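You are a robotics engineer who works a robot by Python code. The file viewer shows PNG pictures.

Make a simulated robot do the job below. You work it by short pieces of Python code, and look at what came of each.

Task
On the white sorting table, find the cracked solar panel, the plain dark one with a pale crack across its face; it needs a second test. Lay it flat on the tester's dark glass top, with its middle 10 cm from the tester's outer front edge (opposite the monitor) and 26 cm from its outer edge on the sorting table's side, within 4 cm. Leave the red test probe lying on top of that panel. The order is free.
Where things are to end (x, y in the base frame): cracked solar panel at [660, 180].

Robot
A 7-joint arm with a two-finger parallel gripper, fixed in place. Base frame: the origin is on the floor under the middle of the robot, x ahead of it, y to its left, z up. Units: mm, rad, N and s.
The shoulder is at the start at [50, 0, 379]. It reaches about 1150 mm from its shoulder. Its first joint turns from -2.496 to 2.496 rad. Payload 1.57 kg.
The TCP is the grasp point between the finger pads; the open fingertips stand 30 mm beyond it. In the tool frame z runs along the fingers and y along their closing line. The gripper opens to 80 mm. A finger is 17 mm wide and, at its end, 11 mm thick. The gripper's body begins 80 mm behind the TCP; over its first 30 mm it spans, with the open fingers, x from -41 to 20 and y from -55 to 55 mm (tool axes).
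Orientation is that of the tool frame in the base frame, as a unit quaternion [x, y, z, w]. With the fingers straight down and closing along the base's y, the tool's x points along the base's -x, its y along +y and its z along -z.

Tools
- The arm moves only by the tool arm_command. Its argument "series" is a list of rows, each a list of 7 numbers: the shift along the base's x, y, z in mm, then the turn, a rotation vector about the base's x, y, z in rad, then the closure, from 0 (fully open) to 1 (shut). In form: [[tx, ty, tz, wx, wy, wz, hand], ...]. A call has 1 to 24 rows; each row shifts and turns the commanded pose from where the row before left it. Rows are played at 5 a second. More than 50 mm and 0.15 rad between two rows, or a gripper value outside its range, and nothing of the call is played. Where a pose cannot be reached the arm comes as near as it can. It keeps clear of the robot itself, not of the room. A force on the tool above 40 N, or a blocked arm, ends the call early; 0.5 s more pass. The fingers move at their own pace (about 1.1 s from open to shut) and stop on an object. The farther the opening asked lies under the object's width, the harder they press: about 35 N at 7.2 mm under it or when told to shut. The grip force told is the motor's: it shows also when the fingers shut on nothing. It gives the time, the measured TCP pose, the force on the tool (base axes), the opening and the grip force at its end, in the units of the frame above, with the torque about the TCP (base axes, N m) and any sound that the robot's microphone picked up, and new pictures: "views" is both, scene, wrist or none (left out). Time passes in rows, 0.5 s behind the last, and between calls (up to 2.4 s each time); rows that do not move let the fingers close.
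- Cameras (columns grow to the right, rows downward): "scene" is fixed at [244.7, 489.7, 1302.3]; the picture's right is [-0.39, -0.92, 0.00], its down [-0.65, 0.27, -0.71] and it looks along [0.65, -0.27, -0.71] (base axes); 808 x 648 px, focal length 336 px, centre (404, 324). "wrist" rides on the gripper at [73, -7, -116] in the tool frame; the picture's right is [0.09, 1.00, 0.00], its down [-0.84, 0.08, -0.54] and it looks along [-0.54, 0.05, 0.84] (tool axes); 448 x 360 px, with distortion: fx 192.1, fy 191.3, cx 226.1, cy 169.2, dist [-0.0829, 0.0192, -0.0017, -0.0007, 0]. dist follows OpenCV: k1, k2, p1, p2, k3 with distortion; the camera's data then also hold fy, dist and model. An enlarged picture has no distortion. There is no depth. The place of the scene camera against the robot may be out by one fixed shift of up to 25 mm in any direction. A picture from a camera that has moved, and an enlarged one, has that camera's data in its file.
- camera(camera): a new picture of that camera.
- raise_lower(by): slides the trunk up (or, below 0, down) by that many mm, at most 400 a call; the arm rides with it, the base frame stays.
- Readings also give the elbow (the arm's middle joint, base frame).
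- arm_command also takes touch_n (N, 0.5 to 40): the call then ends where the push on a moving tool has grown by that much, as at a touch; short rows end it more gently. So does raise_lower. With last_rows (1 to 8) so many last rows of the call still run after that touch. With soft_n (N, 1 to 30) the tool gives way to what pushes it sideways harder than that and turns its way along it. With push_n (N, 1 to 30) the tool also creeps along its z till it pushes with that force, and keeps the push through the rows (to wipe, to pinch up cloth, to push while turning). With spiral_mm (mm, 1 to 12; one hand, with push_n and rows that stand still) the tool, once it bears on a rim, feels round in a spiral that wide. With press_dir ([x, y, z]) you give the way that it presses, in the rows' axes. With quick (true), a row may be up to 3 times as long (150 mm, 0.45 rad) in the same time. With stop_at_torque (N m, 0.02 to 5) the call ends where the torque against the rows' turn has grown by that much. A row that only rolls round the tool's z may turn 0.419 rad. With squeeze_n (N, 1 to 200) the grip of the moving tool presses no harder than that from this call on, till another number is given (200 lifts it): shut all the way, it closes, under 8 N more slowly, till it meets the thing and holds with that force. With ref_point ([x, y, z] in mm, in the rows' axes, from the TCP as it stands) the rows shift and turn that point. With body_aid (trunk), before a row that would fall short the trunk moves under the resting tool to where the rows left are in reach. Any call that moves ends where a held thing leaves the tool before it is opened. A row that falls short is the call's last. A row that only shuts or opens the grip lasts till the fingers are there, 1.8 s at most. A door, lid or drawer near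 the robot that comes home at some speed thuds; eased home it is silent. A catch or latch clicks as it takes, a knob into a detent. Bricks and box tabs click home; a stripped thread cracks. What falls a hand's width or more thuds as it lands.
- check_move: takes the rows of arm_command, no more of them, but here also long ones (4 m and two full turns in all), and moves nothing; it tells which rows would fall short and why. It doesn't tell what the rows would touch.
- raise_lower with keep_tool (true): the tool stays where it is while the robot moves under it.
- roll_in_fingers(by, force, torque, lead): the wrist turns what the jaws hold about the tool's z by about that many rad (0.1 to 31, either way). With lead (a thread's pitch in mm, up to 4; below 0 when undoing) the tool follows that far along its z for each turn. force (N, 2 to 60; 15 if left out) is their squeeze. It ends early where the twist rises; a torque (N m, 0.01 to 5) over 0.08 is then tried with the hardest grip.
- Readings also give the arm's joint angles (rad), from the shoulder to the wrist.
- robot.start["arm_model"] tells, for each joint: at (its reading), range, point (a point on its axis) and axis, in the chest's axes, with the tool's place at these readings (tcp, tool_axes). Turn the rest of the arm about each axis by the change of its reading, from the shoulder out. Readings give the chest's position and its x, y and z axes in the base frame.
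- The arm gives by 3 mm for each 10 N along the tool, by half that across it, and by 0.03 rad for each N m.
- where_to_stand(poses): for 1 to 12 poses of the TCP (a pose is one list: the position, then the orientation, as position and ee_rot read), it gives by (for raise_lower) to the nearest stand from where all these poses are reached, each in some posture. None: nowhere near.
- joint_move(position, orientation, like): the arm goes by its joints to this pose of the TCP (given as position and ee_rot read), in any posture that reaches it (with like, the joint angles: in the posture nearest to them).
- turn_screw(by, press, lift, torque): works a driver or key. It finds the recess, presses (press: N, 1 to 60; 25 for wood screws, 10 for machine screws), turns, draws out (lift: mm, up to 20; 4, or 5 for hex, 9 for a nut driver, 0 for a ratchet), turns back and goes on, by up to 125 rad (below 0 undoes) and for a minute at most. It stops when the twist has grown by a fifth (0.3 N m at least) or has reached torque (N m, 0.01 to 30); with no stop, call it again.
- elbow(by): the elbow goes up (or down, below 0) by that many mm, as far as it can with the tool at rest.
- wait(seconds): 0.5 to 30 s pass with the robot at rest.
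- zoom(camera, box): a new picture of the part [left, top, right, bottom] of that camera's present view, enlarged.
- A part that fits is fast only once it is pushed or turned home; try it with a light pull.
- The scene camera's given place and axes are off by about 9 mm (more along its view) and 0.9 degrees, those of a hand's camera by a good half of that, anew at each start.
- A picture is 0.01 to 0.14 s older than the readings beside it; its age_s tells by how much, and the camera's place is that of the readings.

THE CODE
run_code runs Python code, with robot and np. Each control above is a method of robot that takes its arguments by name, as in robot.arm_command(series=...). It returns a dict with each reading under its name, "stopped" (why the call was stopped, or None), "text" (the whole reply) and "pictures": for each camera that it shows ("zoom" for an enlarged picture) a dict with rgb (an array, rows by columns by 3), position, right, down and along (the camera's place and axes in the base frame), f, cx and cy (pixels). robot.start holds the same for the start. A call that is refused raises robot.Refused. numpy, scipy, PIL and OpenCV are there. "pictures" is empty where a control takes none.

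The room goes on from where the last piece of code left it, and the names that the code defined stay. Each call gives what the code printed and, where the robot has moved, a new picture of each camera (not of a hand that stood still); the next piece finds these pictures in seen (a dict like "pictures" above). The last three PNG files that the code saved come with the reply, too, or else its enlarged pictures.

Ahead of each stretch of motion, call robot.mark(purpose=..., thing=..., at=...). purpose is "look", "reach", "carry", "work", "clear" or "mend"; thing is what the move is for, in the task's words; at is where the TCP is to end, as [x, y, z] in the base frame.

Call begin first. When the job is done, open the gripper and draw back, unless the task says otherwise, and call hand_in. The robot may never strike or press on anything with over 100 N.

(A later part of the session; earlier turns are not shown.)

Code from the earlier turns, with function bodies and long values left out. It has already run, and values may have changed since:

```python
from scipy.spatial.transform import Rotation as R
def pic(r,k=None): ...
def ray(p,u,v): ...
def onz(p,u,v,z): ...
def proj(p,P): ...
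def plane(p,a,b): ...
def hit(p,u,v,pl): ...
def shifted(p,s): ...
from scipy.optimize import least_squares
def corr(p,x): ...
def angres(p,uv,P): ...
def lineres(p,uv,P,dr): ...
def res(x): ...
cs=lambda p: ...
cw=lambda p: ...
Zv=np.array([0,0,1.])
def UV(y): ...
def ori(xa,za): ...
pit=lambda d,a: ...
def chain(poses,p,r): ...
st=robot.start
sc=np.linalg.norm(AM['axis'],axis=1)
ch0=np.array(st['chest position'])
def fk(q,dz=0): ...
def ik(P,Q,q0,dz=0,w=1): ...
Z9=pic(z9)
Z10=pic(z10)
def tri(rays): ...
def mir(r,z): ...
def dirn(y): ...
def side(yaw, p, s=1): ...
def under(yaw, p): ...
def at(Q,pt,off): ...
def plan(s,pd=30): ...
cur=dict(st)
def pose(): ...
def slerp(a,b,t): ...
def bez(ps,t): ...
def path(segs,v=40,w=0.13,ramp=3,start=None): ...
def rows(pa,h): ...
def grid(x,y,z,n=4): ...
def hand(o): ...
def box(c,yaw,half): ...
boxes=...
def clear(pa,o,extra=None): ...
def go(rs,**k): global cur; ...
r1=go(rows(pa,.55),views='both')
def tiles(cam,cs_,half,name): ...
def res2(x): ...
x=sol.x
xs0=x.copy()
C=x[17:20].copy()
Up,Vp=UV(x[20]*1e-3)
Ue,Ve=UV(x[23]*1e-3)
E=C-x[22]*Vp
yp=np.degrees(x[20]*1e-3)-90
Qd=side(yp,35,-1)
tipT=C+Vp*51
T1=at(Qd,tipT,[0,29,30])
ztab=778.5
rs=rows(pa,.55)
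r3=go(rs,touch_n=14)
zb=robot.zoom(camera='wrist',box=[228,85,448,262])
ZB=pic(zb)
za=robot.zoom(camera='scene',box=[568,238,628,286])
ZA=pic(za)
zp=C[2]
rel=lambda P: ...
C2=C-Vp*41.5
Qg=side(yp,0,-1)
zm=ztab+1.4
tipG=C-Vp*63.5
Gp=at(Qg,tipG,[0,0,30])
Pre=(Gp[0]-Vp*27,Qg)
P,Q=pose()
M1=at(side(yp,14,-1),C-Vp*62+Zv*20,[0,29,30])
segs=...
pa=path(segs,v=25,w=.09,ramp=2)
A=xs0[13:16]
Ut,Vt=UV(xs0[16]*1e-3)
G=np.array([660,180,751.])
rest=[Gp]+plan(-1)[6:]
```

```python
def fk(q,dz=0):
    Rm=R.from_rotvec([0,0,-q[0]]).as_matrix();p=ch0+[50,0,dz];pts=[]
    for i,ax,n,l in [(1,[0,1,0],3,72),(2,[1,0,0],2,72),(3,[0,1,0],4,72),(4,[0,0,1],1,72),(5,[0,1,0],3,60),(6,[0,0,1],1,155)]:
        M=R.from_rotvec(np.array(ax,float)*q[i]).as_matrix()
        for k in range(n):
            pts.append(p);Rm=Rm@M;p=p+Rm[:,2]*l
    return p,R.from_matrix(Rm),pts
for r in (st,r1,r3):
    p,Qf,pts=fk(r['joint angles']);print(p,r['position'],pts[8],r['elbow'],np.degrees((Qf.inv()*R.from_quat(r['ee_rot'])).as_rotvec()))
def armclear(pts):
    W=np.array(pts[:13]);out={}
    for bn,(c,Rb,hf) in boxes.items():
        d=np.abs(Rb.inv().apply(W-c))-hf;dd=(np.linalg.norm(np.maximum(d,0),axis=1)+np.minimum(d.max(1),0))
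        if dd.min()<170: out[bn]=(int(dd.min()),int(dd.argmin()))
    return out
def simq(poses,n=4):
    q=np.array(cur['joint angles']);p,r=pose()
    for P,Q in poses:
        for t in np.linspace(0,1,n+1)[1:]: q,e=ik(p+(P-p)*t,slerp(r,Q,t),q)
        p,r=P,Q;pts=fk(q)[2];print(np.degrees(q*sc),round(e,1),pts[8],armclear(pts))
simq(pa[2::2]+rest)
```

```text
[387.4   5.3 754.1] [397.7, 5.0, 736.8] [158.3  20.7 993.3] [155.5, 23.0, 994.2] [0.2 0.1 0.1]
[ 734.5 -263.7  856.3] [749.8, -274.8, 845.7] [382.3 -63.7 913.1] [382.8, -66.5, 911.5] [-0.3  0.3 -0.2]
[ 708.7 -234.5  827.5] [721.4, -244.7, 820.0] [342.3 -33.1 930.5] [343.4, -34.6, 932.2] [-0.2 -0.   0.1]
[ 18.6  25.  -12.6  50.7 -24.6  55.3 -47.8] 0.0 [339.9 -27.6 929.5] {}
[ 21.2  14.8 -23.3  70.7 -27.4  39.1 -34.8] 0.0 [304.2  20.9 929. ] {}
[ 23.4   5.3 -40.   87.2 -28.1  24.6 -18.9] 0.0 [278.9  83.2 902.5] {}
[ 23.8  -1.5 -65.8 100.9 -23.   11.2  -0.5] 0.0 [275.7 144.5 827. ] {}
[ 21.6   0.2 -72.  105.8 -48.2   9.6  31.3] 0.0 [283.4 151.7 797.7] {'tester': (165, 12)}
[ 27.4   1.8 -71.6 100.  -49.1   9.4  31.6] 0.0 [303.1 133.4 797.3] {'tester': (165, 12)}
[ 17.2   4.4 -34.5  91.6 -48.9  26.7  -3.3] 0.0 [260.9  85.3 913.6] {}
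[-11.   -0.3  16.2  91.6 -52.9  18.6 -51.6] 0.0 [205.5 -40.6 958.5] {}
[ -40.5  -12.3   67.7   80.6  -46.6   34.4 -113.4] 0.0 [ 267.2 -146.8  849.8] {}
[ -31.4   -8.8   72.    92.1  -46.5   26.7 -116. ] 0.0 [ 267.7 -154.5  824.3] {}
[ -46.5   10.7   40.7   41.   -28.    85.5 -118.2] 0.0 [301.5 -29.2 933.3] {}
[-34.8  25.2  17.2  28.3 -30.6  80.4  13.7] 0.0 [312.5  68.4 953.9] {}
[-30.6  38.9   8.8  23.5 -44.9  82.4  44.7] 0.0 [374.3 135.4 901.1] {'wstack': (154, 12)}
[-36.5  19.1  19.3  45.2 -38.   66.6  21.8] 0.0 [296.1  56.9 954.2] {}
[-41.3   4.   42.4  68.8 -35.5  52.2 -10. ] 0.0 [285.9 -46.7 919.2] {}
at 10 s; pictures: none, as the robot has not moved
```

```python
def fk(q,dz=0):
    Rm=R.from_rotvec([0,0,-q[0]]).as_matrix();p=ch0+[50,0,dz];pts=[]
    for i,ax,n,l in [(1,[0,1,0],3,72),(2,[1,0,0],2,72),(3,[0,1,0],4,72),(4,[0,0,1],1,72),(5,[0,1,0],3,60),(6,[0,0,1],1,175)]:
        M=R.from_rotvec(np.array(ax,float)*q[i]).as_matrix()
        for k in range(n):
            pts.append(p);Rm=Rm@M;p=p+Rm[:,2]*l
    return p,R.from_matrix(Rm),pts
tipG=C-Vp*65;tipG[2]=zm;Gp=at(Qg,tipG,[0,0,30])
segs=[[(P+Zv*18+Vp*1,Q),at(side(yp,24,-1),C-Vp*25+Zv*22,[0,29,30]),M1],
      [at(side(yp,7,-1),C-Vp*96+Zv*18,[0,29,30]),at(side(yp,2,-1),C-Vp*97-Zv*10,[0,29,30])],
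      [(Gp[0]-Vp*33,Qg),(Gp[0]-Vp*25,Qg),Gp]]
pa=path(segs,v=16,w=.07,ramp=3)
print(len(pa),clear(path(segs,v=5,w=.02)[6:],36))
c=robot.check_move(series=rows(pa,.55))['text'];print(c)
if c.startswith('every'):
    robot.mark(purpose='reach',thing='cracked solar panel',at=[float(a) for a in Gp[0]])
    r4=go(rows(pa,.55))
    P,Q=pose();print('tip rel',rel(P+Q.apply([0,0,30])),np.degrees((Q*Qg.inv()).as_rotvec()))
    zb=robot.zoom(camera='wrist',box=[160,70,300,182]);ZB=pic(zb)
    za=robot.zoom(camera='scene',box=[568,245,628,293]);ZA=pic(za)
```

```text
17 {('fing', 'table'): (4.7, 38), ('fing', 'panel'): (12.6, 22), ('body', 'panel'): (58.8, 0)}
every row is in reach
t: 13.8
position: [659.8, -180.4, 781.5]
ee_rot: [-0.273, 0.656, -0.65, 0.269]
force: [-0.3, -0.4, 0.3]
ft_torque: [-0.01, 0.02, 0.03]
gripper_width: 36.3
finger_force: 0.0
joint angles: [0.415, 0.003, -0.618, 0.45, -0.806, 0.056, 0.487]
elbow: [287.9, 143.1, 801.0]
joints allow a turn about the tool's z of: [2.618, -3.84]
trunk travel left (down, up): [-99.0, 111.0]
chest position: [1.3, 1.3, 462.6]
chest axes: [[1.0, 0.0001, -0.0013], [-0.0001, 1.0, -0.0014], [0.0013, 0.0014, 1.0]]
tip rel [  1.2 -66.    0.6] [ 0.3  0.5 -0. ]
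at 14 s; pictures: scene, wrist, 091_zoom.png, 092_zoom.png
```

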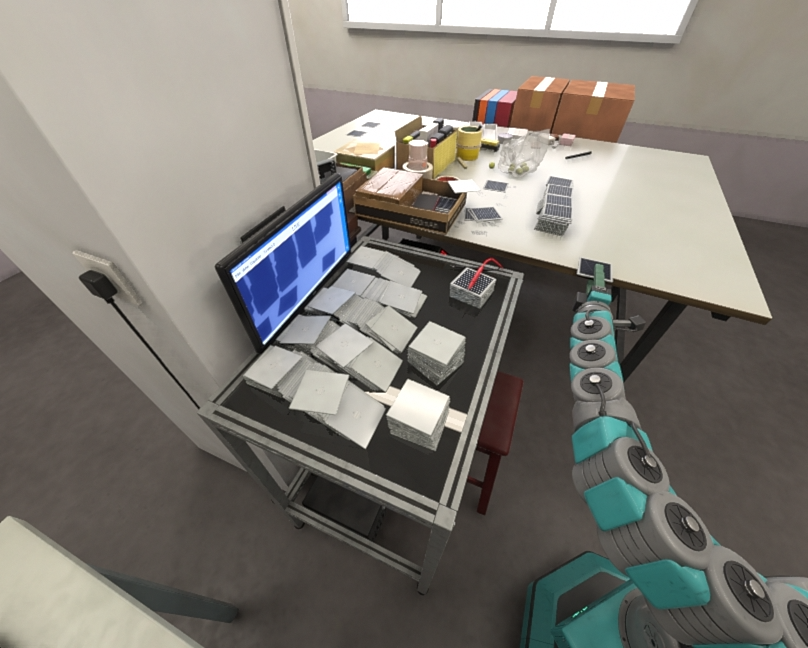

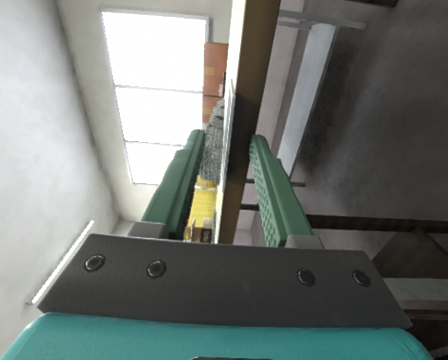

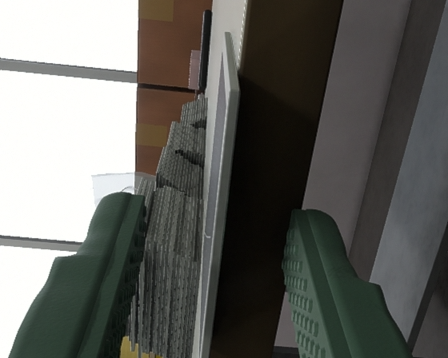

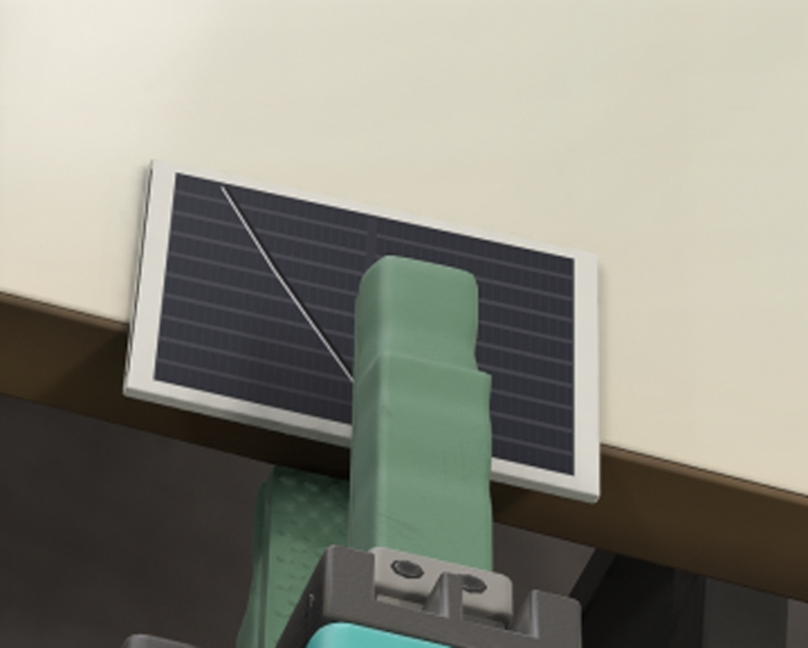

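```python
zaX=Q.apply([0,0,1])
print([Q.inv().apply(hit(cw(ZB),*uv,(zaX,zaX@P+14.5))-P) for uv in [(232,90),(240,90),(199,357),(206,357)]])
d=Vp*1.5-Zv*0.6
robot.mark(purpose='reach',thing='cracked solar panel',at=[float(a) for a in P+d])
r5=go([[float(a) for a in d]+[0,0,0,.7],[0,0,0,0,0,0,.85],[0,0,0,0,0,0,1.],[0,0,0,0,0,0,1.]],squeeze_n=20)
P,Q=pose();print('tip rel',rel(P+Q.apply([0,0,30])))
zb=robot.zoom(camera='wrist',box=[160,70,300,182]);ZB=pic(zb)
za=robot.zoom(camera='scene',box=[568,245,628,293]);ZA=pic(za)
```

```text
[array([38.3,  2.1, 14.5]), array([38.4,  3.7, 14.5]), array([-30.3,   0.9,  14.5]), array([-30.1,   2.8,  14.5])]
t: 16.9
position: [660.9, -182.6, 778.9]
ee_rot: [-0.273, 0.653, -0.653, 0.27]
force: [0.1, 0.6, 3.0]
mean force: [-0.4, 0.03, 1.35]
ft_torque: [-0.05, -0.17, -0.04]
gripper_width: 1.5
finger_force: 21.7
joint angles: [0.424, 0.003, -0.625, 0.449, -0.801, 0.056, 0.492]
elbow: [292.5, 143.6, 797.7]
joints allow a turn about the tool's z of: [2.618, -3.84]
trunk travel left (down, up): [-99.0, 111.0]
chest position: [1.1, 1.2, 464.0]
chest axes: [[1.0, 0.0, -0.0009], [0.0, 1.0, -0.0015], [0.0009, 0.0015, 1.0]]
tip rel [  0.5 -63.6  -1.7]
at 17 s; pictures: scene, wrist, 095_zoom.png, 096_zoom.png
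```

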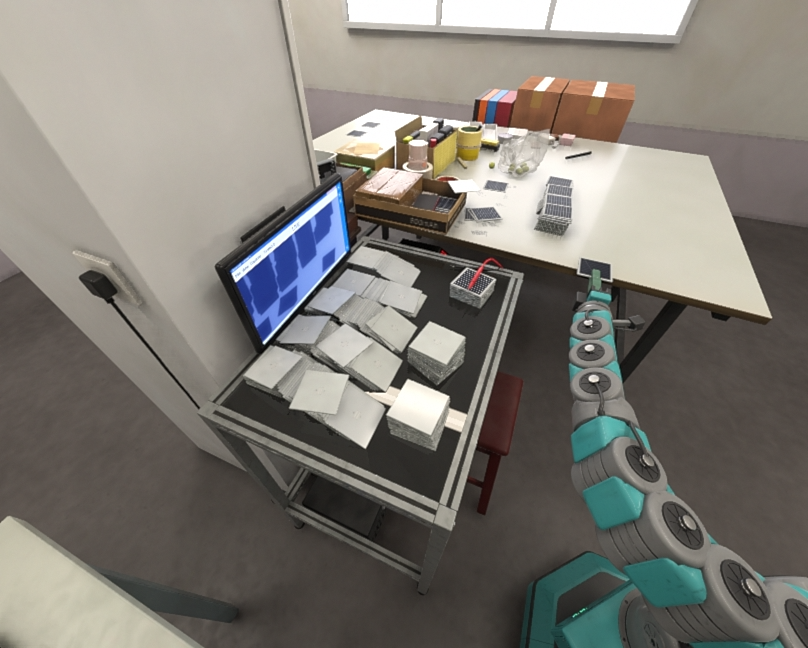

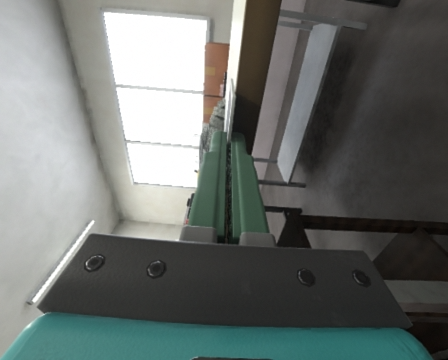

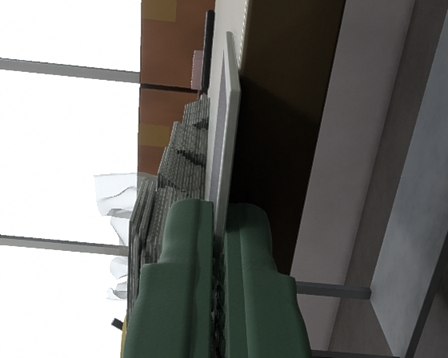

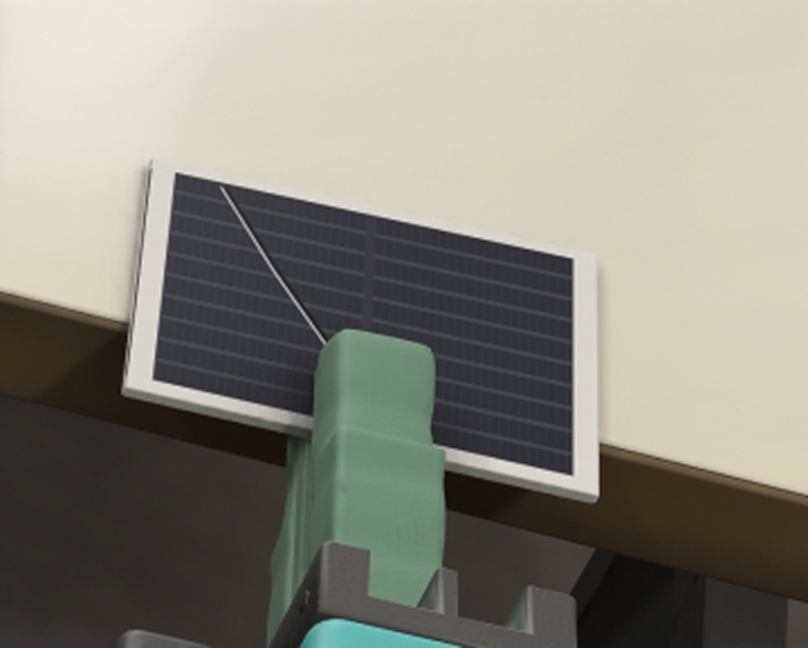

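```python
boxes.pop('panel',None)
boxes['probe']=box([775,78,794],np.radians(-50),[76,7,8])
held=grid((-39.6,39.6),(-1.3,1.3),(12,91.2),7)
yl=37;dl=dirn(yl);vl=dirn(yl-90)
G2=G+Vt*5
Ql=side(yl,35,-1)
far=G2+dl*42
Hl=at(Ql,far+Zv*22,[0,1.3,91.2])
P,Q=pose()
Mid=(np.array([640,-10,858.]),side(-3,18,-1))
segs=[[(P+Zv*35,Q),(np.array([645,-130,850.]),side(-32,9,-1)),Mid],[(np.array([635,90,865.]),side(21,26,-1)),(Hl[0]+Zv*45,Ql),Hl]]
pa=path(segs,v=30,w=.11,ramp=3)
print(len(pa),Hl[0],clear(path(segs,v=6,w=.03)[3:],1.5,held))
print(robot.check_move(series=rows(pa,1))['text'])
PG=np.array([767,87,788.])
rest=[at(Ql,far,[0,1.3,91.2]),at(Ql,far-dl*30-Zv*9,[0,1.3,91.2]),at(side(30,38,-1),[650,140,830],[0,0,30]),at(under(-15,40),[715,120,840],[0,0,30]),at(under(-38,38),PG,[8.5,0,30]),at(under(0,38),[715,130,830],[8.5,0,30]),at(under(35,38),G+Zv*4,[8.5,0,30])]
print(robot.check_move(series=chain(pa[2::2]+rest,P,Q))['text'])
simq(pa[2::2]+rest)
```

```text
20 [638.  157.2 826.4] {('fing', 'table'): (4.4, 0), ('held', 'table'): (7.3, 0), ('held', 'pstack'): (23.8, 57), ('held', 'probe'): (7.1, 57), ('held', 'wstack'): (12.5, 66), ('held', 'tester'): (22.1, 66), ('fing', 'wstack'): (51.2, 66), ('fing', 'tester'): (48.7, 66)}
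every row is in reach
every row is in reach
[ 22.9  -0.5 -67.1 103.5 -47.3   9.2  24.9] 0.0 [280.2 143.7 818.1] {}
[ 17.3  -3.7 -48.7 106.1 -53.9   5.5  12.8] 0.0 [234.8 126.1 882.6] {}
[  9.   -5.4 -25.9 107.4 -60.7   7.3  -2.7] 0.0 [188.9  79.5 935.5] {}
[ -1.1  -6.7  -2.2 105.7 -62.5  14.3 -23.2] 0.0 [161.9  11.7 961.5] {}
[-11.3  -7.9  16.9 100.8 -59.9  22.4 -44. ] 0.0 [160.7 -47.4 961.5] {}
[-22.4  -8.5  30.3  92.1 -54.9  32.2 -64. ] 0.0 [179.4 -83.5 952. ] {}
[-33.6  -7.7  38.4  79.9 -48.5  43.2 -81.4] 0.0 [209.3 -94.6 943.7] {}
[-43.6  -4.6  42.7  65.6 -41.3  54.6 -96.5] 0.0 [244.  -83.9 938.1] {}
[ -46.3   -3.    45.7   63.   -39.4   57.2 -102.2] 0.0 [262.7 -78.1 927.6] {}
[ -43.6   -3.9   48.1   70.1  -41.9   52.6 -100.5] 0.0 [264.  -86.5 916. ] {}
[-39.1  -8.1  49.5  78.6 -44.   50.9 -98.6] 0.0 [ 242.4 -110.3  912. ] {}
[-44.3  -2.4  39.7  60.6 -39.3  62.7 -96. ] 0.0 [244.9 -70.8 947.5] {}
[-26.1  22.8   1.7  40.5 -32.   76.2  35.9] 0.0 [286.5 106.  960.1] {}
[-23.4  44.   -3.3  13.7 -42.9  92.8  50.2] 0.0 [383.1 164.9 887.9] {'wstack': (156, 12), 'wstack2': (166, 9)}
[-29.5  16.   11.8  52.2 -31.4  62.5  23. ] 0.0 [272.4  56.2 966. ] {}
[-35.4   2.3  38.2  74.6 -29.2  48.5 -12.1] 0.0 [265.6 -55.9 929.6] {}
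at 17 s; pictures: scene, wrist
```

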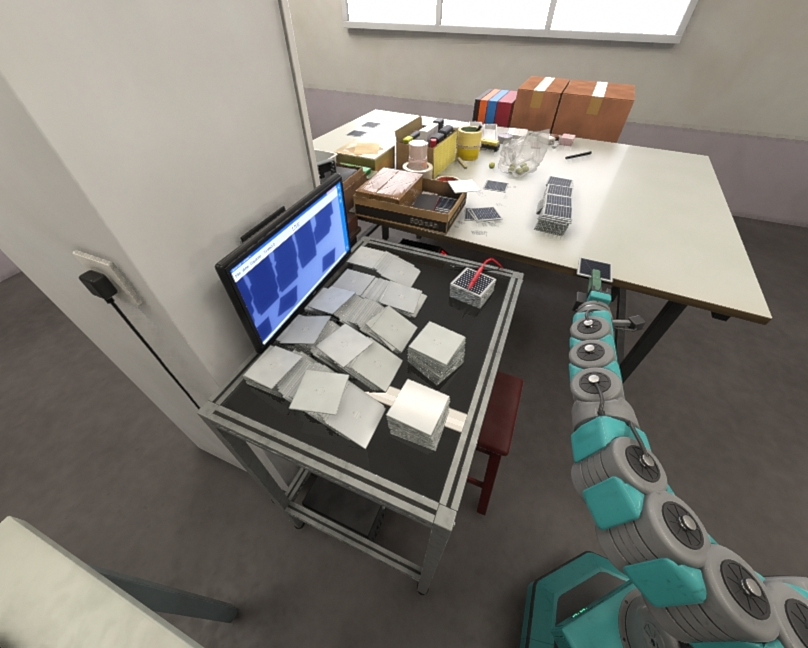

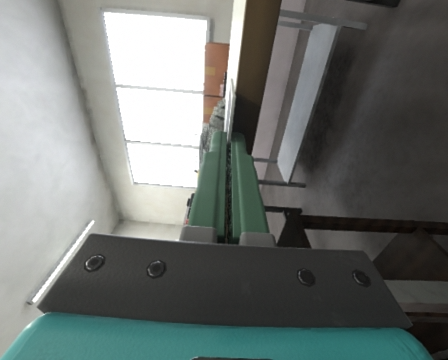

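```python
Hl=at(Ql,far+Zv*32-dl*14,[0,1.3,91.2])
Mid=(np.array([620,-15,860.]),side(-3,18,-1))
segs=[[(P+Zv*35,Q),(np.array([638,-125,850.]),side(-32,9,-1)),Mid],[(np.array([606,70,868.]),side(21,26,-1)),(Hl[0]+Zv*35-dl*25,Ql),Hl]]
pa=path(segs,v=30,w=.11,ramp=3)
cl=clear(path(segs,v=6,w=.03)[3:],1.5,held);print(len(pa),Hl[0],cl)
c=robot.check_move(series=rows(pa,1))['text'];print(c)
if c.startswith('every') and cl[('held','probe')][0]>18:
    robot.mark(purpose='carry',thing='cracked solar panel',at=[float(a) for a in rest[0][0]])
    r6=go(rows(pa,1))
    zb=robot.zoom(camera='wrist',box=[130,40,370,233]);ZB=pic(zb)
    za=robot.zoom(camera='scene',box=[420,265,540,361]);ZA=pic(za)
```

```text
20 [626.8 148.8 836.4] {('fing', 'table'): (4.6, 0), ('held', 'table'): (7.3, 0), ('held', 'pstack'): (26.3, 55), ('held', 'probe'): (21.3, 57), ('held', 'wstack'): (14.5, 64), ('held', 'tester'): (32.1, 64), ('fing', 'wstack'): (54.3, 64), ('fing', 'tester'): (58.7, 64)}
every row is in reach
t: 21.7
position: [627.3, 147.6, 835.3]
ee_rot: [0.794, -0.397, 0.205, -0.413]
force: [0.1, 0.0, -0.6]
ft_torque: [-0.02, 0.03, 0.0]
gripper_width: 1.5
finger_force: 21.9
joint angles: [-1.051, -0.08, 0.483, 0.265, -1.079, 0.37, -1.637]
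elbow: [270.1, -104.0, 903.3]
joints allow a turn about the tool's z of: [5.236, -1.396]
trunk travel left (down, up): [-99.0, 111.0]
chest position: [1.2, 0.8, 463.5]
chest axes: [[1.0, 0.0, -0.0012], [0.0, 1.0, -0.0006], [0.0012, 0.0006, 1.0]]
at 22 s; pictures: scene, wrist, 103_zoom.png, 104_zoom.png
```

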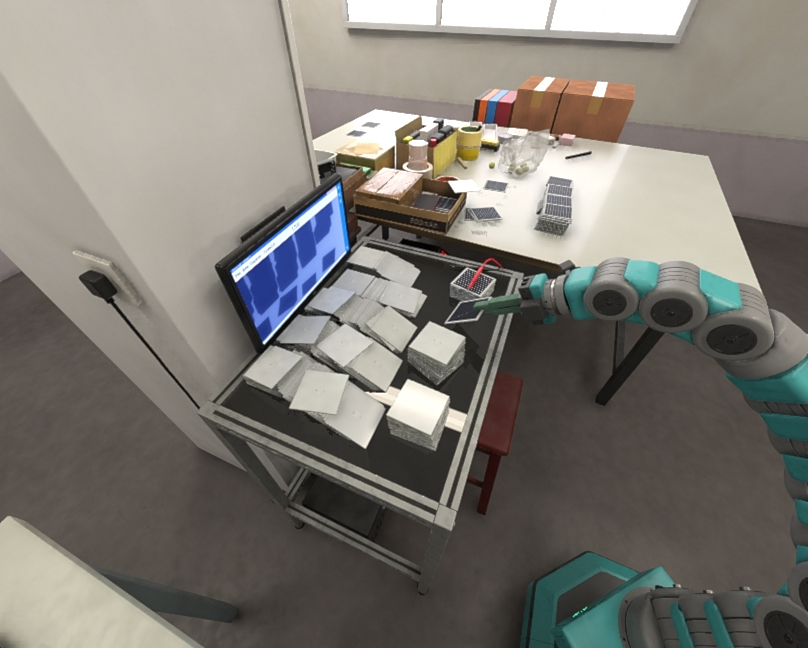

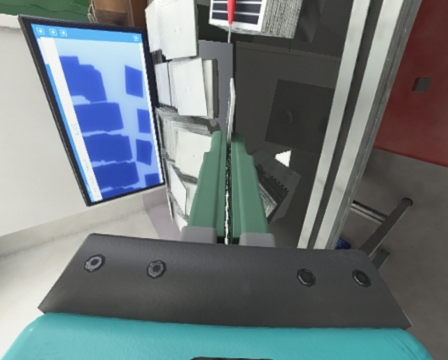

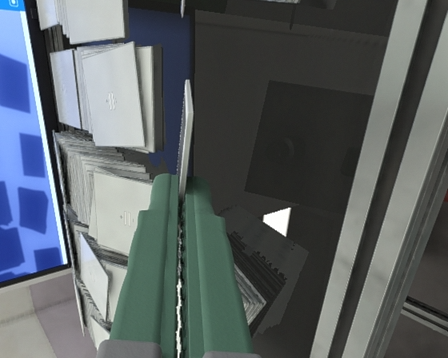

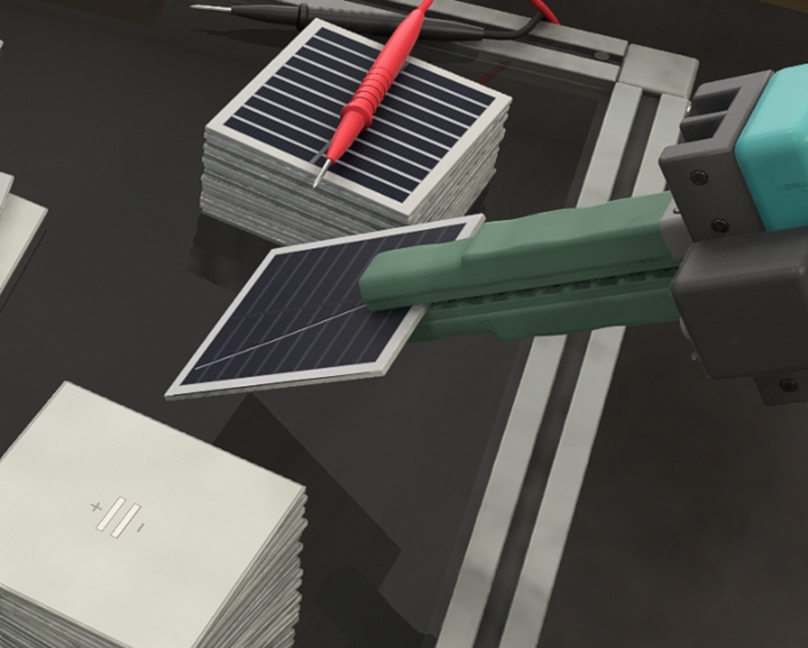

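```python
P6,Q6=pose();ZA6,ZB6=ZA,ZB
for a,b in [(-39.6,91.2),(39.6,91.2),(-39.6,12),(39.6,12)]:
    W=P6+Q6.apply([a,-1.3,b]);print(W,proj(cs(ZA),W),proj(cw(ZB),W))
    W=P6+Q6.apply([a,1.3,b]);W[2]=2*751-W[2];print('  refl',proj(cs(ZA),W),proj(cw(ZB),W))
T6=tiles('wrist',[(232,28),(290,30),(275,95),(232,100),(385,60),(330,200)],28,'t.png')
```

```text
[663.7 224.6 784. ] [161.7 393.4] [172.8 207. ]
  refl [148.4 531.1] [241.3 191.9]
[711.3 161.3 783.8] [267.2 247.9] [184.5  81. ]
  refl [248.9 384.8] [264.3  81.4]
[611.9 185.6 829.6] [380.9 364.7] [169.4 281. ]
  refl [311.3 696.4] [348.5 216. ]
[659.5 122.3 829.4] [479.7 209.5] [186.3 111.3]
  refl [400.9 542. ] [396.9  99.7]
[(358, 448, 3), (358, 448, 3), (358, 448, 3), (358, 448, 3), (358, 448, 3), (358, 448, 3)]
at 22 s; pictures: t.png
```

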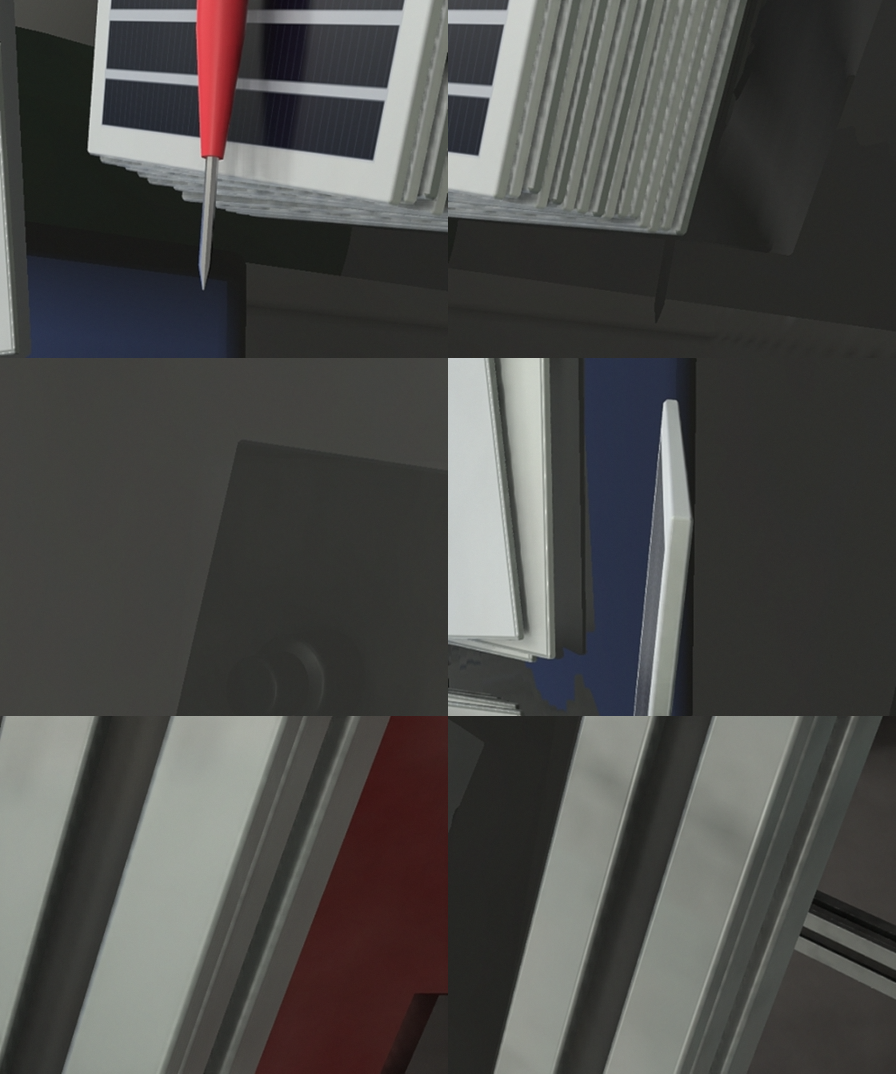

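```python
def res3(x):
    s,w=x[:6],x[6:12];r=list(res2(x))
    cs=lambda p:corr(p,s);cw=lambda p:corr(corr(p,w),x[42:48])
    r+=list(x[42:45]/0.8)+list(x[45:48]/4)
    zg=x[28];m=lambda P:np.array([P[0],P[1],2*zg-P[2]])
    tip=x[29:32];c1=x[32:35];c2=np.r_[x[35:37],x[34]];f=x[37:40];c3=np.r_[x[40:42],zg]
    for p,uv,P,sg in [(cs(Z10),(359,239),tip,.7),(cs(Z10),(297,587),m(tip),.7),(cw(T6[0]),(203,290),tip,2),(cw(T6[1]),(656-448,323),m(tip),2),
        (cs(Z10),(142,119),c1,.7),(cs(Z10),(104,402),m(c1),1.5),(cw(T6[0]),(88,152),c1,2),
        (cs(Z10),(548,295),c2,.7),(cw(T6[0]),(392,200),c2,2),(cw(T6[1]),(793-448,256),m(c2),2),
        (cw(T6[3]),(677-448,401-358),f,2),(cw(T6[2]),(243,440-358),m(f),2),(cs(ZA6),(272,251),f,1),(cs(ZA6),(252,391),m(f),1.5),
        (cw(T6[1]),(685-448,235),c3,2),(cs(Z10),(541,455),c3,.7)]: r+=list(angres(p,uv,P)/sg)
    A=x[13:16];U,V=UV(x[16]*1e-3)
    for p,uv in [(T6[4],(281,0)),(T6[4],(162,357)),(T6[5],(798-448,0)),(T6[5],(684-448,357))]: r.append(lineres(cw(p),uv,A,V)/3)
    return np.array(r)
sol=least_squares(res3,np.r_[xs0[:28],751,726,136,793,776,150,786,707,110,711,161,783,704,106,np.zeros(6)]);x=sol.x
print(x,sol.fun[-70:],np.abs(sol.fun).max(),sep='\n');xs0=x.copy()
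zg=x[28];print('glass',zg,'far corner tool',Q6.inv().apply(x[37:40]-P6))
A=x[13:16];Ut,Vt=UV(x[16]*1e-3);print('target from edges',A+100*Ut-260*Vt)
```

```text
[   4.    16.5   11.   -10.7   -5.7   -8.8    0.7    4.9    6.4   -0.4
   -9.1   -3.4   40.8  777.6  -70.3  750.6  787.   727.3 -249.1  780.2
  787.1   79.1   59.7  716.4  344.9  381.   455.9  110.2  749.6  726.
  136.1  790.8  776.   150.   783.8  708.1  108.7  709.7  158.9  782.6
  703.9  106.4    0.2    0.     0.2    1.3   -0.2    0.4]
[-0.2  0.  -0.1 -1.1 -1.3 -0.8 -0.8 -1.3 -0.6  0.7 -0.6 -1.   0.2  0.
  0.2  0.3 -0.   0.1 -0.  -0.4  0.3  0.2  0.1  0.1 -0.3  0.3 -0.  -0.1
  0.1 -0.  -0.3 -0.6  0.1  0.2  0.5 -0.1 -0.1  0.3  0.2 -0.2 -0.1 -0.1
  0.2  0.5  0.5 -0.3 -0.6 -0.4  0.3 -0.3 -0.   0.4 -0.4 -0.  -0.5  0.6
 -0.9  0.2  0.2  0.1 -0.2 -0.  -0.1  0.3  0.2  0.1 -0.3  0.1 -0.7  0.8]
1.5208137820192773
glass 749.569366722924 far corner tool [40.6  1.2 89.7]
target from edges [664.  184.1 750.6]
at 22 s; pictures: none, as the robot has not moved
```

```python
G=np.array([660,180,zg]);G2=np.array([664,178,zg]);far=G2+dl*43
P,Q=pose()
T=at(Ql,far+Zv*3.5,[0,1.3,90.5])
pa=path([[(T[0]+Zv*10,Ql),T]],v=5,ramp=1)
robot.mark(purpose='carry',thing='cracked solar panel',at=[float(a) for a in T[0]-Zv*3.5])
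r7=go(rows(pa,1)+[[0,0,-.9,0,0,0,1]]*6,touch_n=1.5)
P,Q=pose();print('far edge',P+Q.apply([0,1.3,90.5]),far)
zb=robot.zoom(camera='wrist',box=[190,60,330,172]);ZB=pic(zb)
za=robot.zoom(camera='scene',box=[420,275,540,371]);ZA=pic(za)
```

```text
t: 25.2
position: [639.6, 160.2, 803.1]
ee_rot: [0.792, -0.398, 0.206, -0.414]
force: [0.7, -0.7, 1.3]
ft_torque: [-0.01, -0.02, -0.01]
gripper_width: 1.5
finger_force: 21.4
joint angles: [-0.99, -0.068, 0.51, 0.288, -1.1, 0.339, -1.613]
elbow: [279.7, -98.1, 890.7]
joints allow a turn about the tool's z of: [5.411, -1.396]
trunk travel left (down, up): [-98.0, 112.0]
chest position: [1.2, 0.8, 463.5]
chest axes: [[1.0, 0.0, -0.0012], [0.0, 1.0, -0.0006], [0.0012, 0.0006, 1.0]]
stopped in row 14: the force on the tool changed by as much as was asked; the commanded pose now lies on the row's line, as far along as the tool got
far edge [698.4 204.3 750.3] [698.3 203.9 749.6]
at 25 s; pictures: scene, wrist, 113_zoom.png, 114_zoom.png
```

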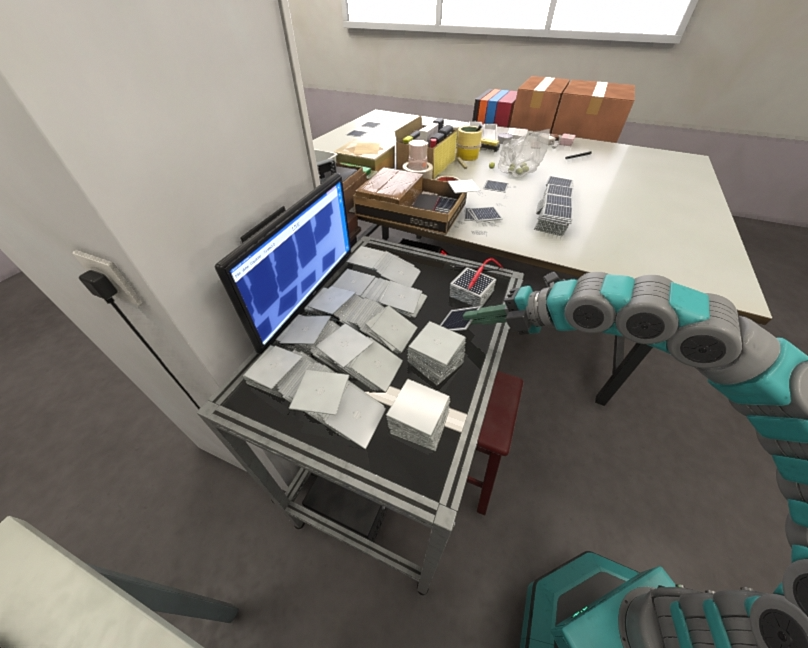

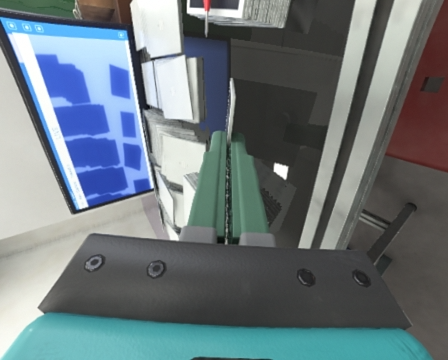

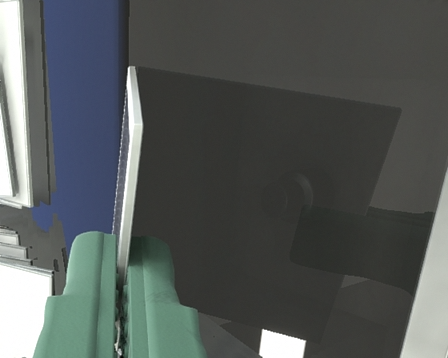

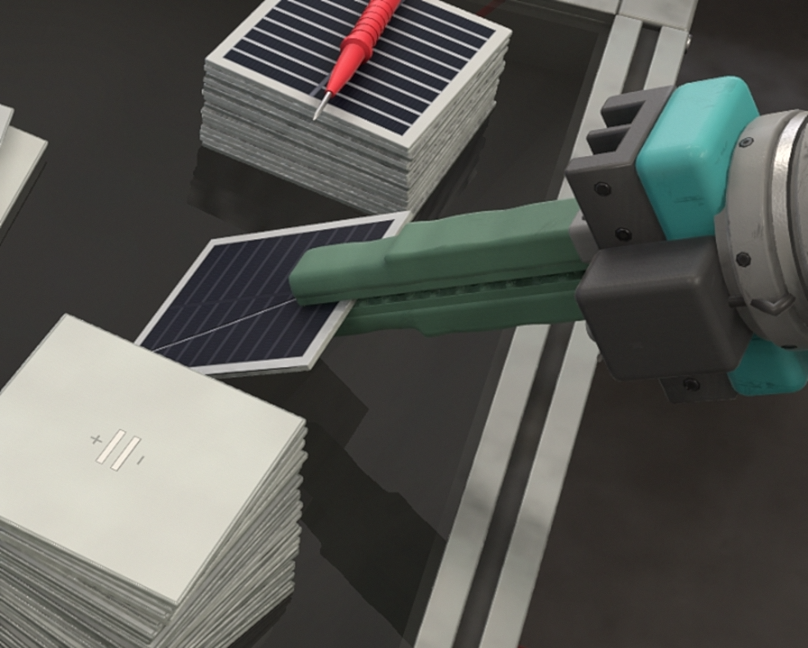

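```python
zg=750.0
P,Q=pose()
prof=[(0,0,.85),(0,0,.75),(0,0,.65),(1,1.5,.55),(2,2.5,.55),(3,2.5,.55),(4,2,.55),(4,1,.55),(4,0,.55),(4,0,.55),(4,0,.55),(3,0,.55)]
rs=[[float(a) for a in -dl*b-Zv*d]+[0,0,0,h] for b,d,h in prof]
robot.mark(purpose='carry',thing='cracked solar panel',at=[float(a) for a in P+np.array(rs)[:,:3].sum(0)])
r8=go(rs,touch_n=6)
P,Q=pose();print('tip',P+Q.apply([0,29,30]))
zb=robot.zoom(camera='wrist',box=[190,60,330,172]);ZB=pic(zb)
za=robot.zoom(camera='scene',box=[420,275,540,371]);ZA=pic(za)
```

```text
t: 28.6
position: [617.0, 141.5, 793.2]
ee_rot: [0.794, -0.397, 0.207, -0.411]
force: [0.0, 0.0, -0.8]
ft_torque: [0.03, 0.0, 0.01]
gripper_width: 36.5
finger_force: 0.1
joint angles: [-0.892, -0.089, 0.525, 0.326, -1.133, 0.333, -1.569]
elbow: [262.2, -121.8, 882.8]
joints allow a turn about the tool's z of: [5.585, -1.571]
trunk travel left (down, up): [-98.0, 112.0]
chest position: [1.2, 0.7, 463.5]
chest axes: [[1.0, 0.0, -0.001], [0.0, 1.0, -0.0005], [0.001, 0.0005, 1.0]]
tip [623.3 146.1 752.2]
at 29 s; pictures: scene, wrist, 117_zoom.png, 118_zoom.png
```

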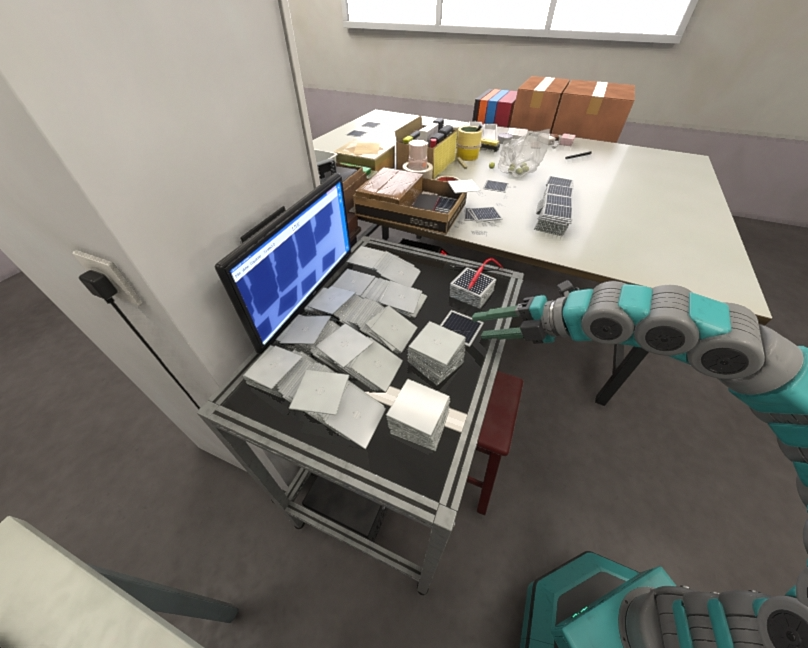

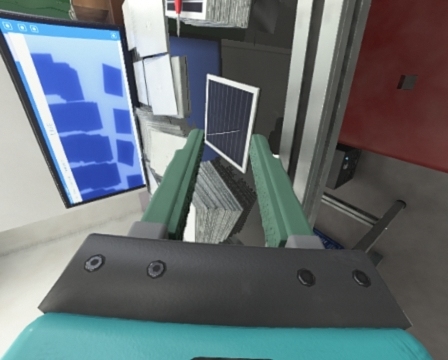

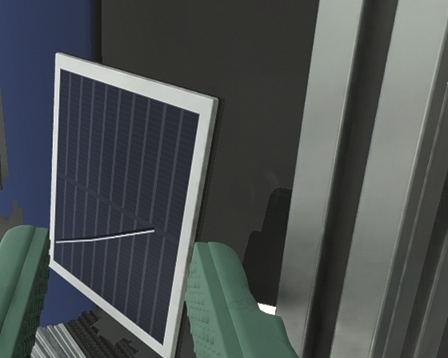

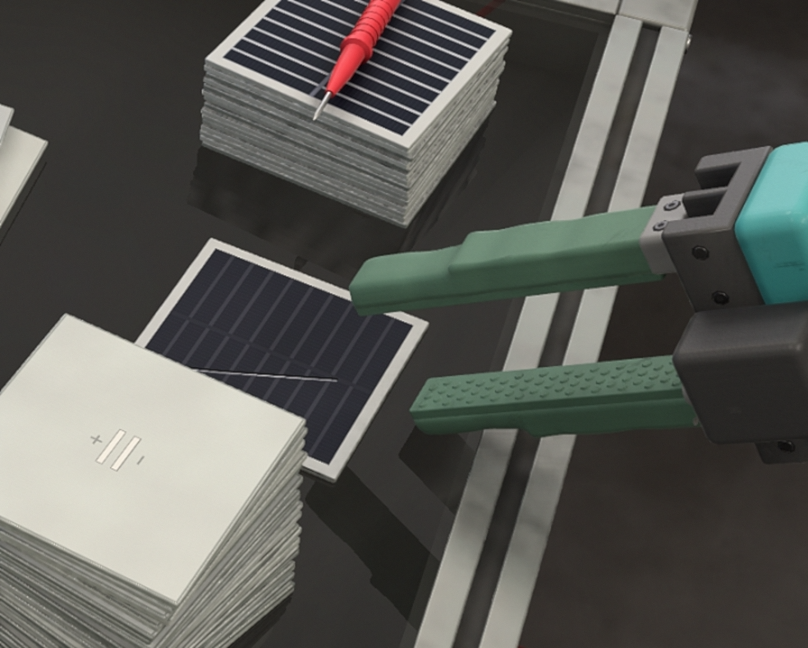

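```python
c=[onz(cw(ZB),*q,zg+2.4) for q in [(56,53),(213,98),(50,263)]];print(c,(c[1]+c[2])/2,np.linalg.norm(c[0]-c[1]),np.linalg.norm(c[0]-c[2]))
c=[onz(cs(ZA),*q,zg+2.4) for q in [(211,238),(429,321),(336,476)]];print(c,(c[0]+c[2])/2,np.linalg.norm(c[0]-c[1]),np.linalg.norm(c[1]-c[2]))
PC=(c[0]+c[2])/2
zs=784.2;c9=cs(Z9)
pp=[onz(c9,*q,z) for q,z in [((197,548),790.8),((230,493),790.6),((282,408),790.3),((326,325),790),((364,268),789.7),((407,199),789.4)]]
for q in pp: print(q,round(np.linalg.norm(q-pp[0]),1))
pa_=(pp[5]-pp[0])*[1,1,0];pa_/=np.linalg.norm(pa_);print(np.degrees(np.arctan2(pa_[1],pa_[0])))
PG=pp[0]+pa_*68;PG[2]=zs+1
boxes['pstack']=box([762.5,95.5,767],0.55,[42,42,17.2]);boxes['probe']=box(pp[0]+pa_*75,np.radians(-50),[76,6.5,6.5]);boxes['wstack']=box([610,268,774.5],0.55,[46,46,25])
boxes['tester']=box(A+Ut*240-Vt*310-Zv*376.5,x[16]*1e-3,[240,310,376])
_hand=hand
CM=np.array([[.09,1,0],[-.84,.08,-.54],[-.54,.05,.84]])
def hand(o):
    H=_hand(o);H['cam']=np.array([73,-7,-116])+grid((-19,19),(-17,17),(-34,4))@CM;return H
P,Q=pose()
for yaw,pt in [(-40,38),(-44,36),(-50,33)]:
    Qp=under(yaw,pt);Gq=at(Qp,PG,[8.5,0,30]);Hq=(Gq[0]+Zv*24-dirn(yaw)*10,Qp)
    segs=[[(P+Zv*55,slerp(Q,Qp,.08)),(np.array([670,135,872.]),slerp(Q,Qp,.6)),Hq]]
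    pa=path(segs,v=30,w=.13,ramp=3)
    print(yaw,pt,len(pa),clear(path(segs,v=6,w=.03)[3:],36));print('  at grasp',clear([Gq],36))
    print(robot.check_move(series=chain(pa[1:]+[Gq],P,Q))['text'])
```

```text
[array([722.8, 170. , 752.4]), array([660.5, 122.5, 752.4]), array([675.9, 231.5, 752.4])] [668.2 177.  752.4] 78.35746483465687 77.27467368881545
[array([722.1, 172.6, 752.4]), array([659.5, 124.5, 752.4]), array([611.9, 187. , 752.4])] [667.  179.8 752.4] 78.97771681627448 78.59998949842516
[726.  136.1 790.8] 0.0
[736.7 123.5 790.6] 16.6
[753.9 103.3 790.3] 43.1
[771.9  83.8 790. ] 69.6
[784.3  68.5 789.7] 89.3
[799.9  50.  789.4] 113.5
-49.36293212118865
-40 38 24 {('fing', 'tester'): (10.5, 0), ('fing', 'wstack'): (54.9, 14), ('fing', 'pstack'): (25.0, 86), ('fing', 'probe'): (15.2, 86), ('body', 'wstack'): (49.6, 51), ('cam', 'wstack'): (27.8, 78)}
  at grasp {('fing', 'tester'): (35.1, 0), ('fing', 'pstack'): (1.0, 0), ('fing', 'probe'): (7.6, 0), ('body', 'probe'): (53.0, 0), ('cam', 'tester'): (55.5, 0), ('cam', 'wstack'): (13.9, 0)}
every row is in reach
-44 36 24 {('fing', 'tester'): (10.5, 0), ('fing', 'wstack'): (54.8, 14), ('fing', 'pstack'): (25.0, 87), ('fing', 'probe'): (15.7, 86), ('body', 'wstack'): (44.7, 51), ('wrist', 'wstack'): (58.7, 62), ('cam', 'wstack'): (19.1, 77)}
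  at grasp {('fing', 'tester'): (35.1, 0), ('fing', 'pstack'): (1.0, 0), ('fing', 'probe'): (9.1, 0), ('body', 'probe'): (51.2, 0), ('cam', 'tester'): (50.2, 0), ('cam', 'wstack'): (6.8, 0), ('wrist', 'wstack'): (55.4, 0)}
every row is in reach
-50 33 25 {('fing', 'tester'): (10.4, 0), ('fing', 'wstack'): (54.8, 14), ('fing', 'pstack'): (25.0, 89), ('fing', 'probe'): (16.5, 89), ('body', 'wstack'): (37.6, 52), ('wrist', 'wstack'): (48.1, 62), ('cam', 'tester'): (50.7, 63), ('cam', 'wstack'): (6.2, 76)}
  at grasp {('fing', 'tester'): (35.1, 0), ('fing', 'pstack'): (1.0, 0), ('fing', 'probe'): (11.4, 0), ('body', 'probe'): (48.4, 0), ('cam', 'tester'): (42.1, 0), ('cam', 'wstack'): (2.5, 0), ('wrist', 'wstack'): (44.6, 0)}
Traceback (most recent call last):
  File "code31", line 21, in <module>
    print(robot.check_move(series=chain(pa[1:]+[Gq],P,Q))['text'])
          ~~~~~~~~~~~~~~~~^^^^^^^^^^^^^^^^^^^^^^^^^^^^^^^
Refused: the rows must be a list of 1 to 24 entries
at 29 s; pictures: scene, wrist
```

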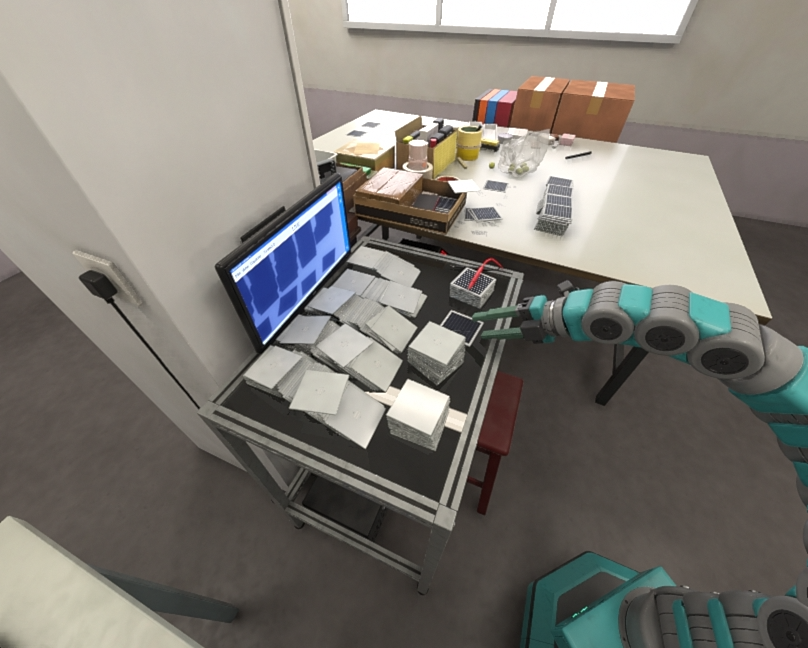

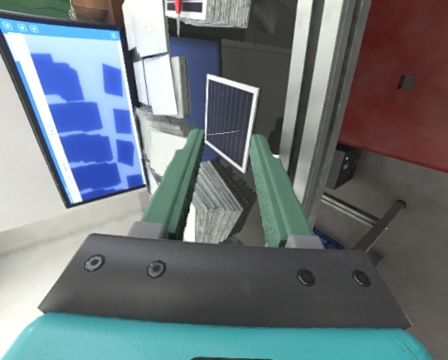

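```python
yaw,pt=-39,38
Qp=under(yaw,pt);Gq=at(Qp,PG,[8.5,0,30]);Hq=(Gq[0]+Zv*22-dirn(yaw)*10,Qp)
segs=[[(P+Zv*55,slerp(Q,Qp,.08)),(np.array([670,135,872.]),slerp(Q,Qp,.6)),Hq]]
pa=path(segs,v=30,w=.13,ramp=3)
rest=[Gq,(Gq[0]+Zv*25,Qp),at(under(22,38),PC+Zv*50,[8.5,0,30]),at(under(22,38),PC+Zv*1,[8.5,0,30])]
c=robot.check_move(series=chain(pa[1::2]+rest,P,Q))['text'];print(c,len(pa),clear(path(segs,v=6,w=.03)[3:],36))
simq(pa[1::3]+rest)
if c.startswith('every'):
    robot.mark(purpose='reach',thing='red test probe',at=[float(a) for a in Gq[0]])
    r9=go(rows(pa,.55))
    P,Q=pose();print(P-Hq[0],np.degrees((Q*Qp.inv()).as_rotvec()))
    zb=robot.zoom(camera='wrist',box=[160,60,300,172]);ZB=pic(zb)
    za=robot.zoom(camera='scene',box=[420,235,540,331]);ZA=pic(za)
```

```text
every row is in reach 24 {('fing', 'tester'): (10.6, 0), ('fing', 'wstack'): (54.9, 14), ('fing', 'pstack'): (23.0, 85), ('fing', 'probe'): (13.5, 84), ('body', 'wstack'): (49.9, 51), ('cam', 'wstack'): (26.9, 78)}
[-51.6 -15.2  59.   73.9 -64.5  57.7 -88.9] 0.0 [ 260.2 -121.4  888.1] {}
[-47.3 -13.4  52.6  80.7 -68.1  49.7 -64.9] 0.0 [ 241.9 -108.4  906.8] {}
[-41.4  -9.   41.4  88.4 -74.8  42.  -29.4] 0.0 [225.  -72.5 930.3] {}
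[-39.3  -3.3  29.   89.  -79.   42.9   3.8] 0.0 [221.9 -19.2 948.7] {}
[-40.5   4.2  20.8  81.2 -77.   51.6  26.4] 0.0 [237.7  36.7 954.5] {}
[-42.5  14.4  16.9  65.1 -71.3  64.   39.6] 0.0 [270.9  89.5 948.4] {}
[-43.2  28.8  15.4  38.4 -63.7  78.8  45.4] 0.0 [321.  142.2 926.3] {'wstack': (169, 12)}
[-32.4  49.7   4.5  -1.8 -50.5  99.   42.2] 0.0 [390.6 186.  874.9] {'tester': (154, 8), 'wstack2': (154, 9)}
[-35.8  47.    9.7   7.3 -52.8  93.4  47. ] 0.0 [389.5 178.2 876.1] {'tester': (159, 8), 'wstack': (155, 12), 'wstack2': (152, 9)}
[-22.7  54.9  -4.5 -13.2 -45.5 104.8  40. ] 3.7 [412.1 179.8 857.3] {'tester': (134, 8), 'wstack': (164, 9), 'wstack2': (143, 9)}
[-36.5   4.9  26.   68.1 -31.6  52.9   5.7] 0.0 [248.2  -7.4 959.6] {}
[-32.8   3.4  27.1  81.1 -34.9  43.1   9.9] 0.0 [249.7 -15.1 946. ] {}
t: 33.4
position: [747.8, 104.0, 831.7]
ee_rot: [0.3, 0.846, -0.148, 0.415]
force: [1.1, 0.2, -0.4]
ft_torque: [0.0, 0.01, -0.01]
gripper_width: 36.5
finger_force: 0.1
joint angles: [-0.284, 0.262, -0.099, 0.03, -0.67, 0.574, 0.859]
elbow: [384.1, 164.2, 885.6]
joints allow a turn about the tool's z of: [2.443, -3.84]
trunk travel left (down, up): [-98.0, 112.0]
chest position: [1.5, 1.0, 463.0]
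chest axes: [[1.0, 0.0, -0.0023], [0.0, 1.0, -0.0021], [0.0023, 0.0021, 1.0]]
[-0.4  1.6 -0.7] [-0.2 -0.2 -0.1]
at 33 s; pictures: scene, wrist, 125_zoom.png, 126_zoom.png
```

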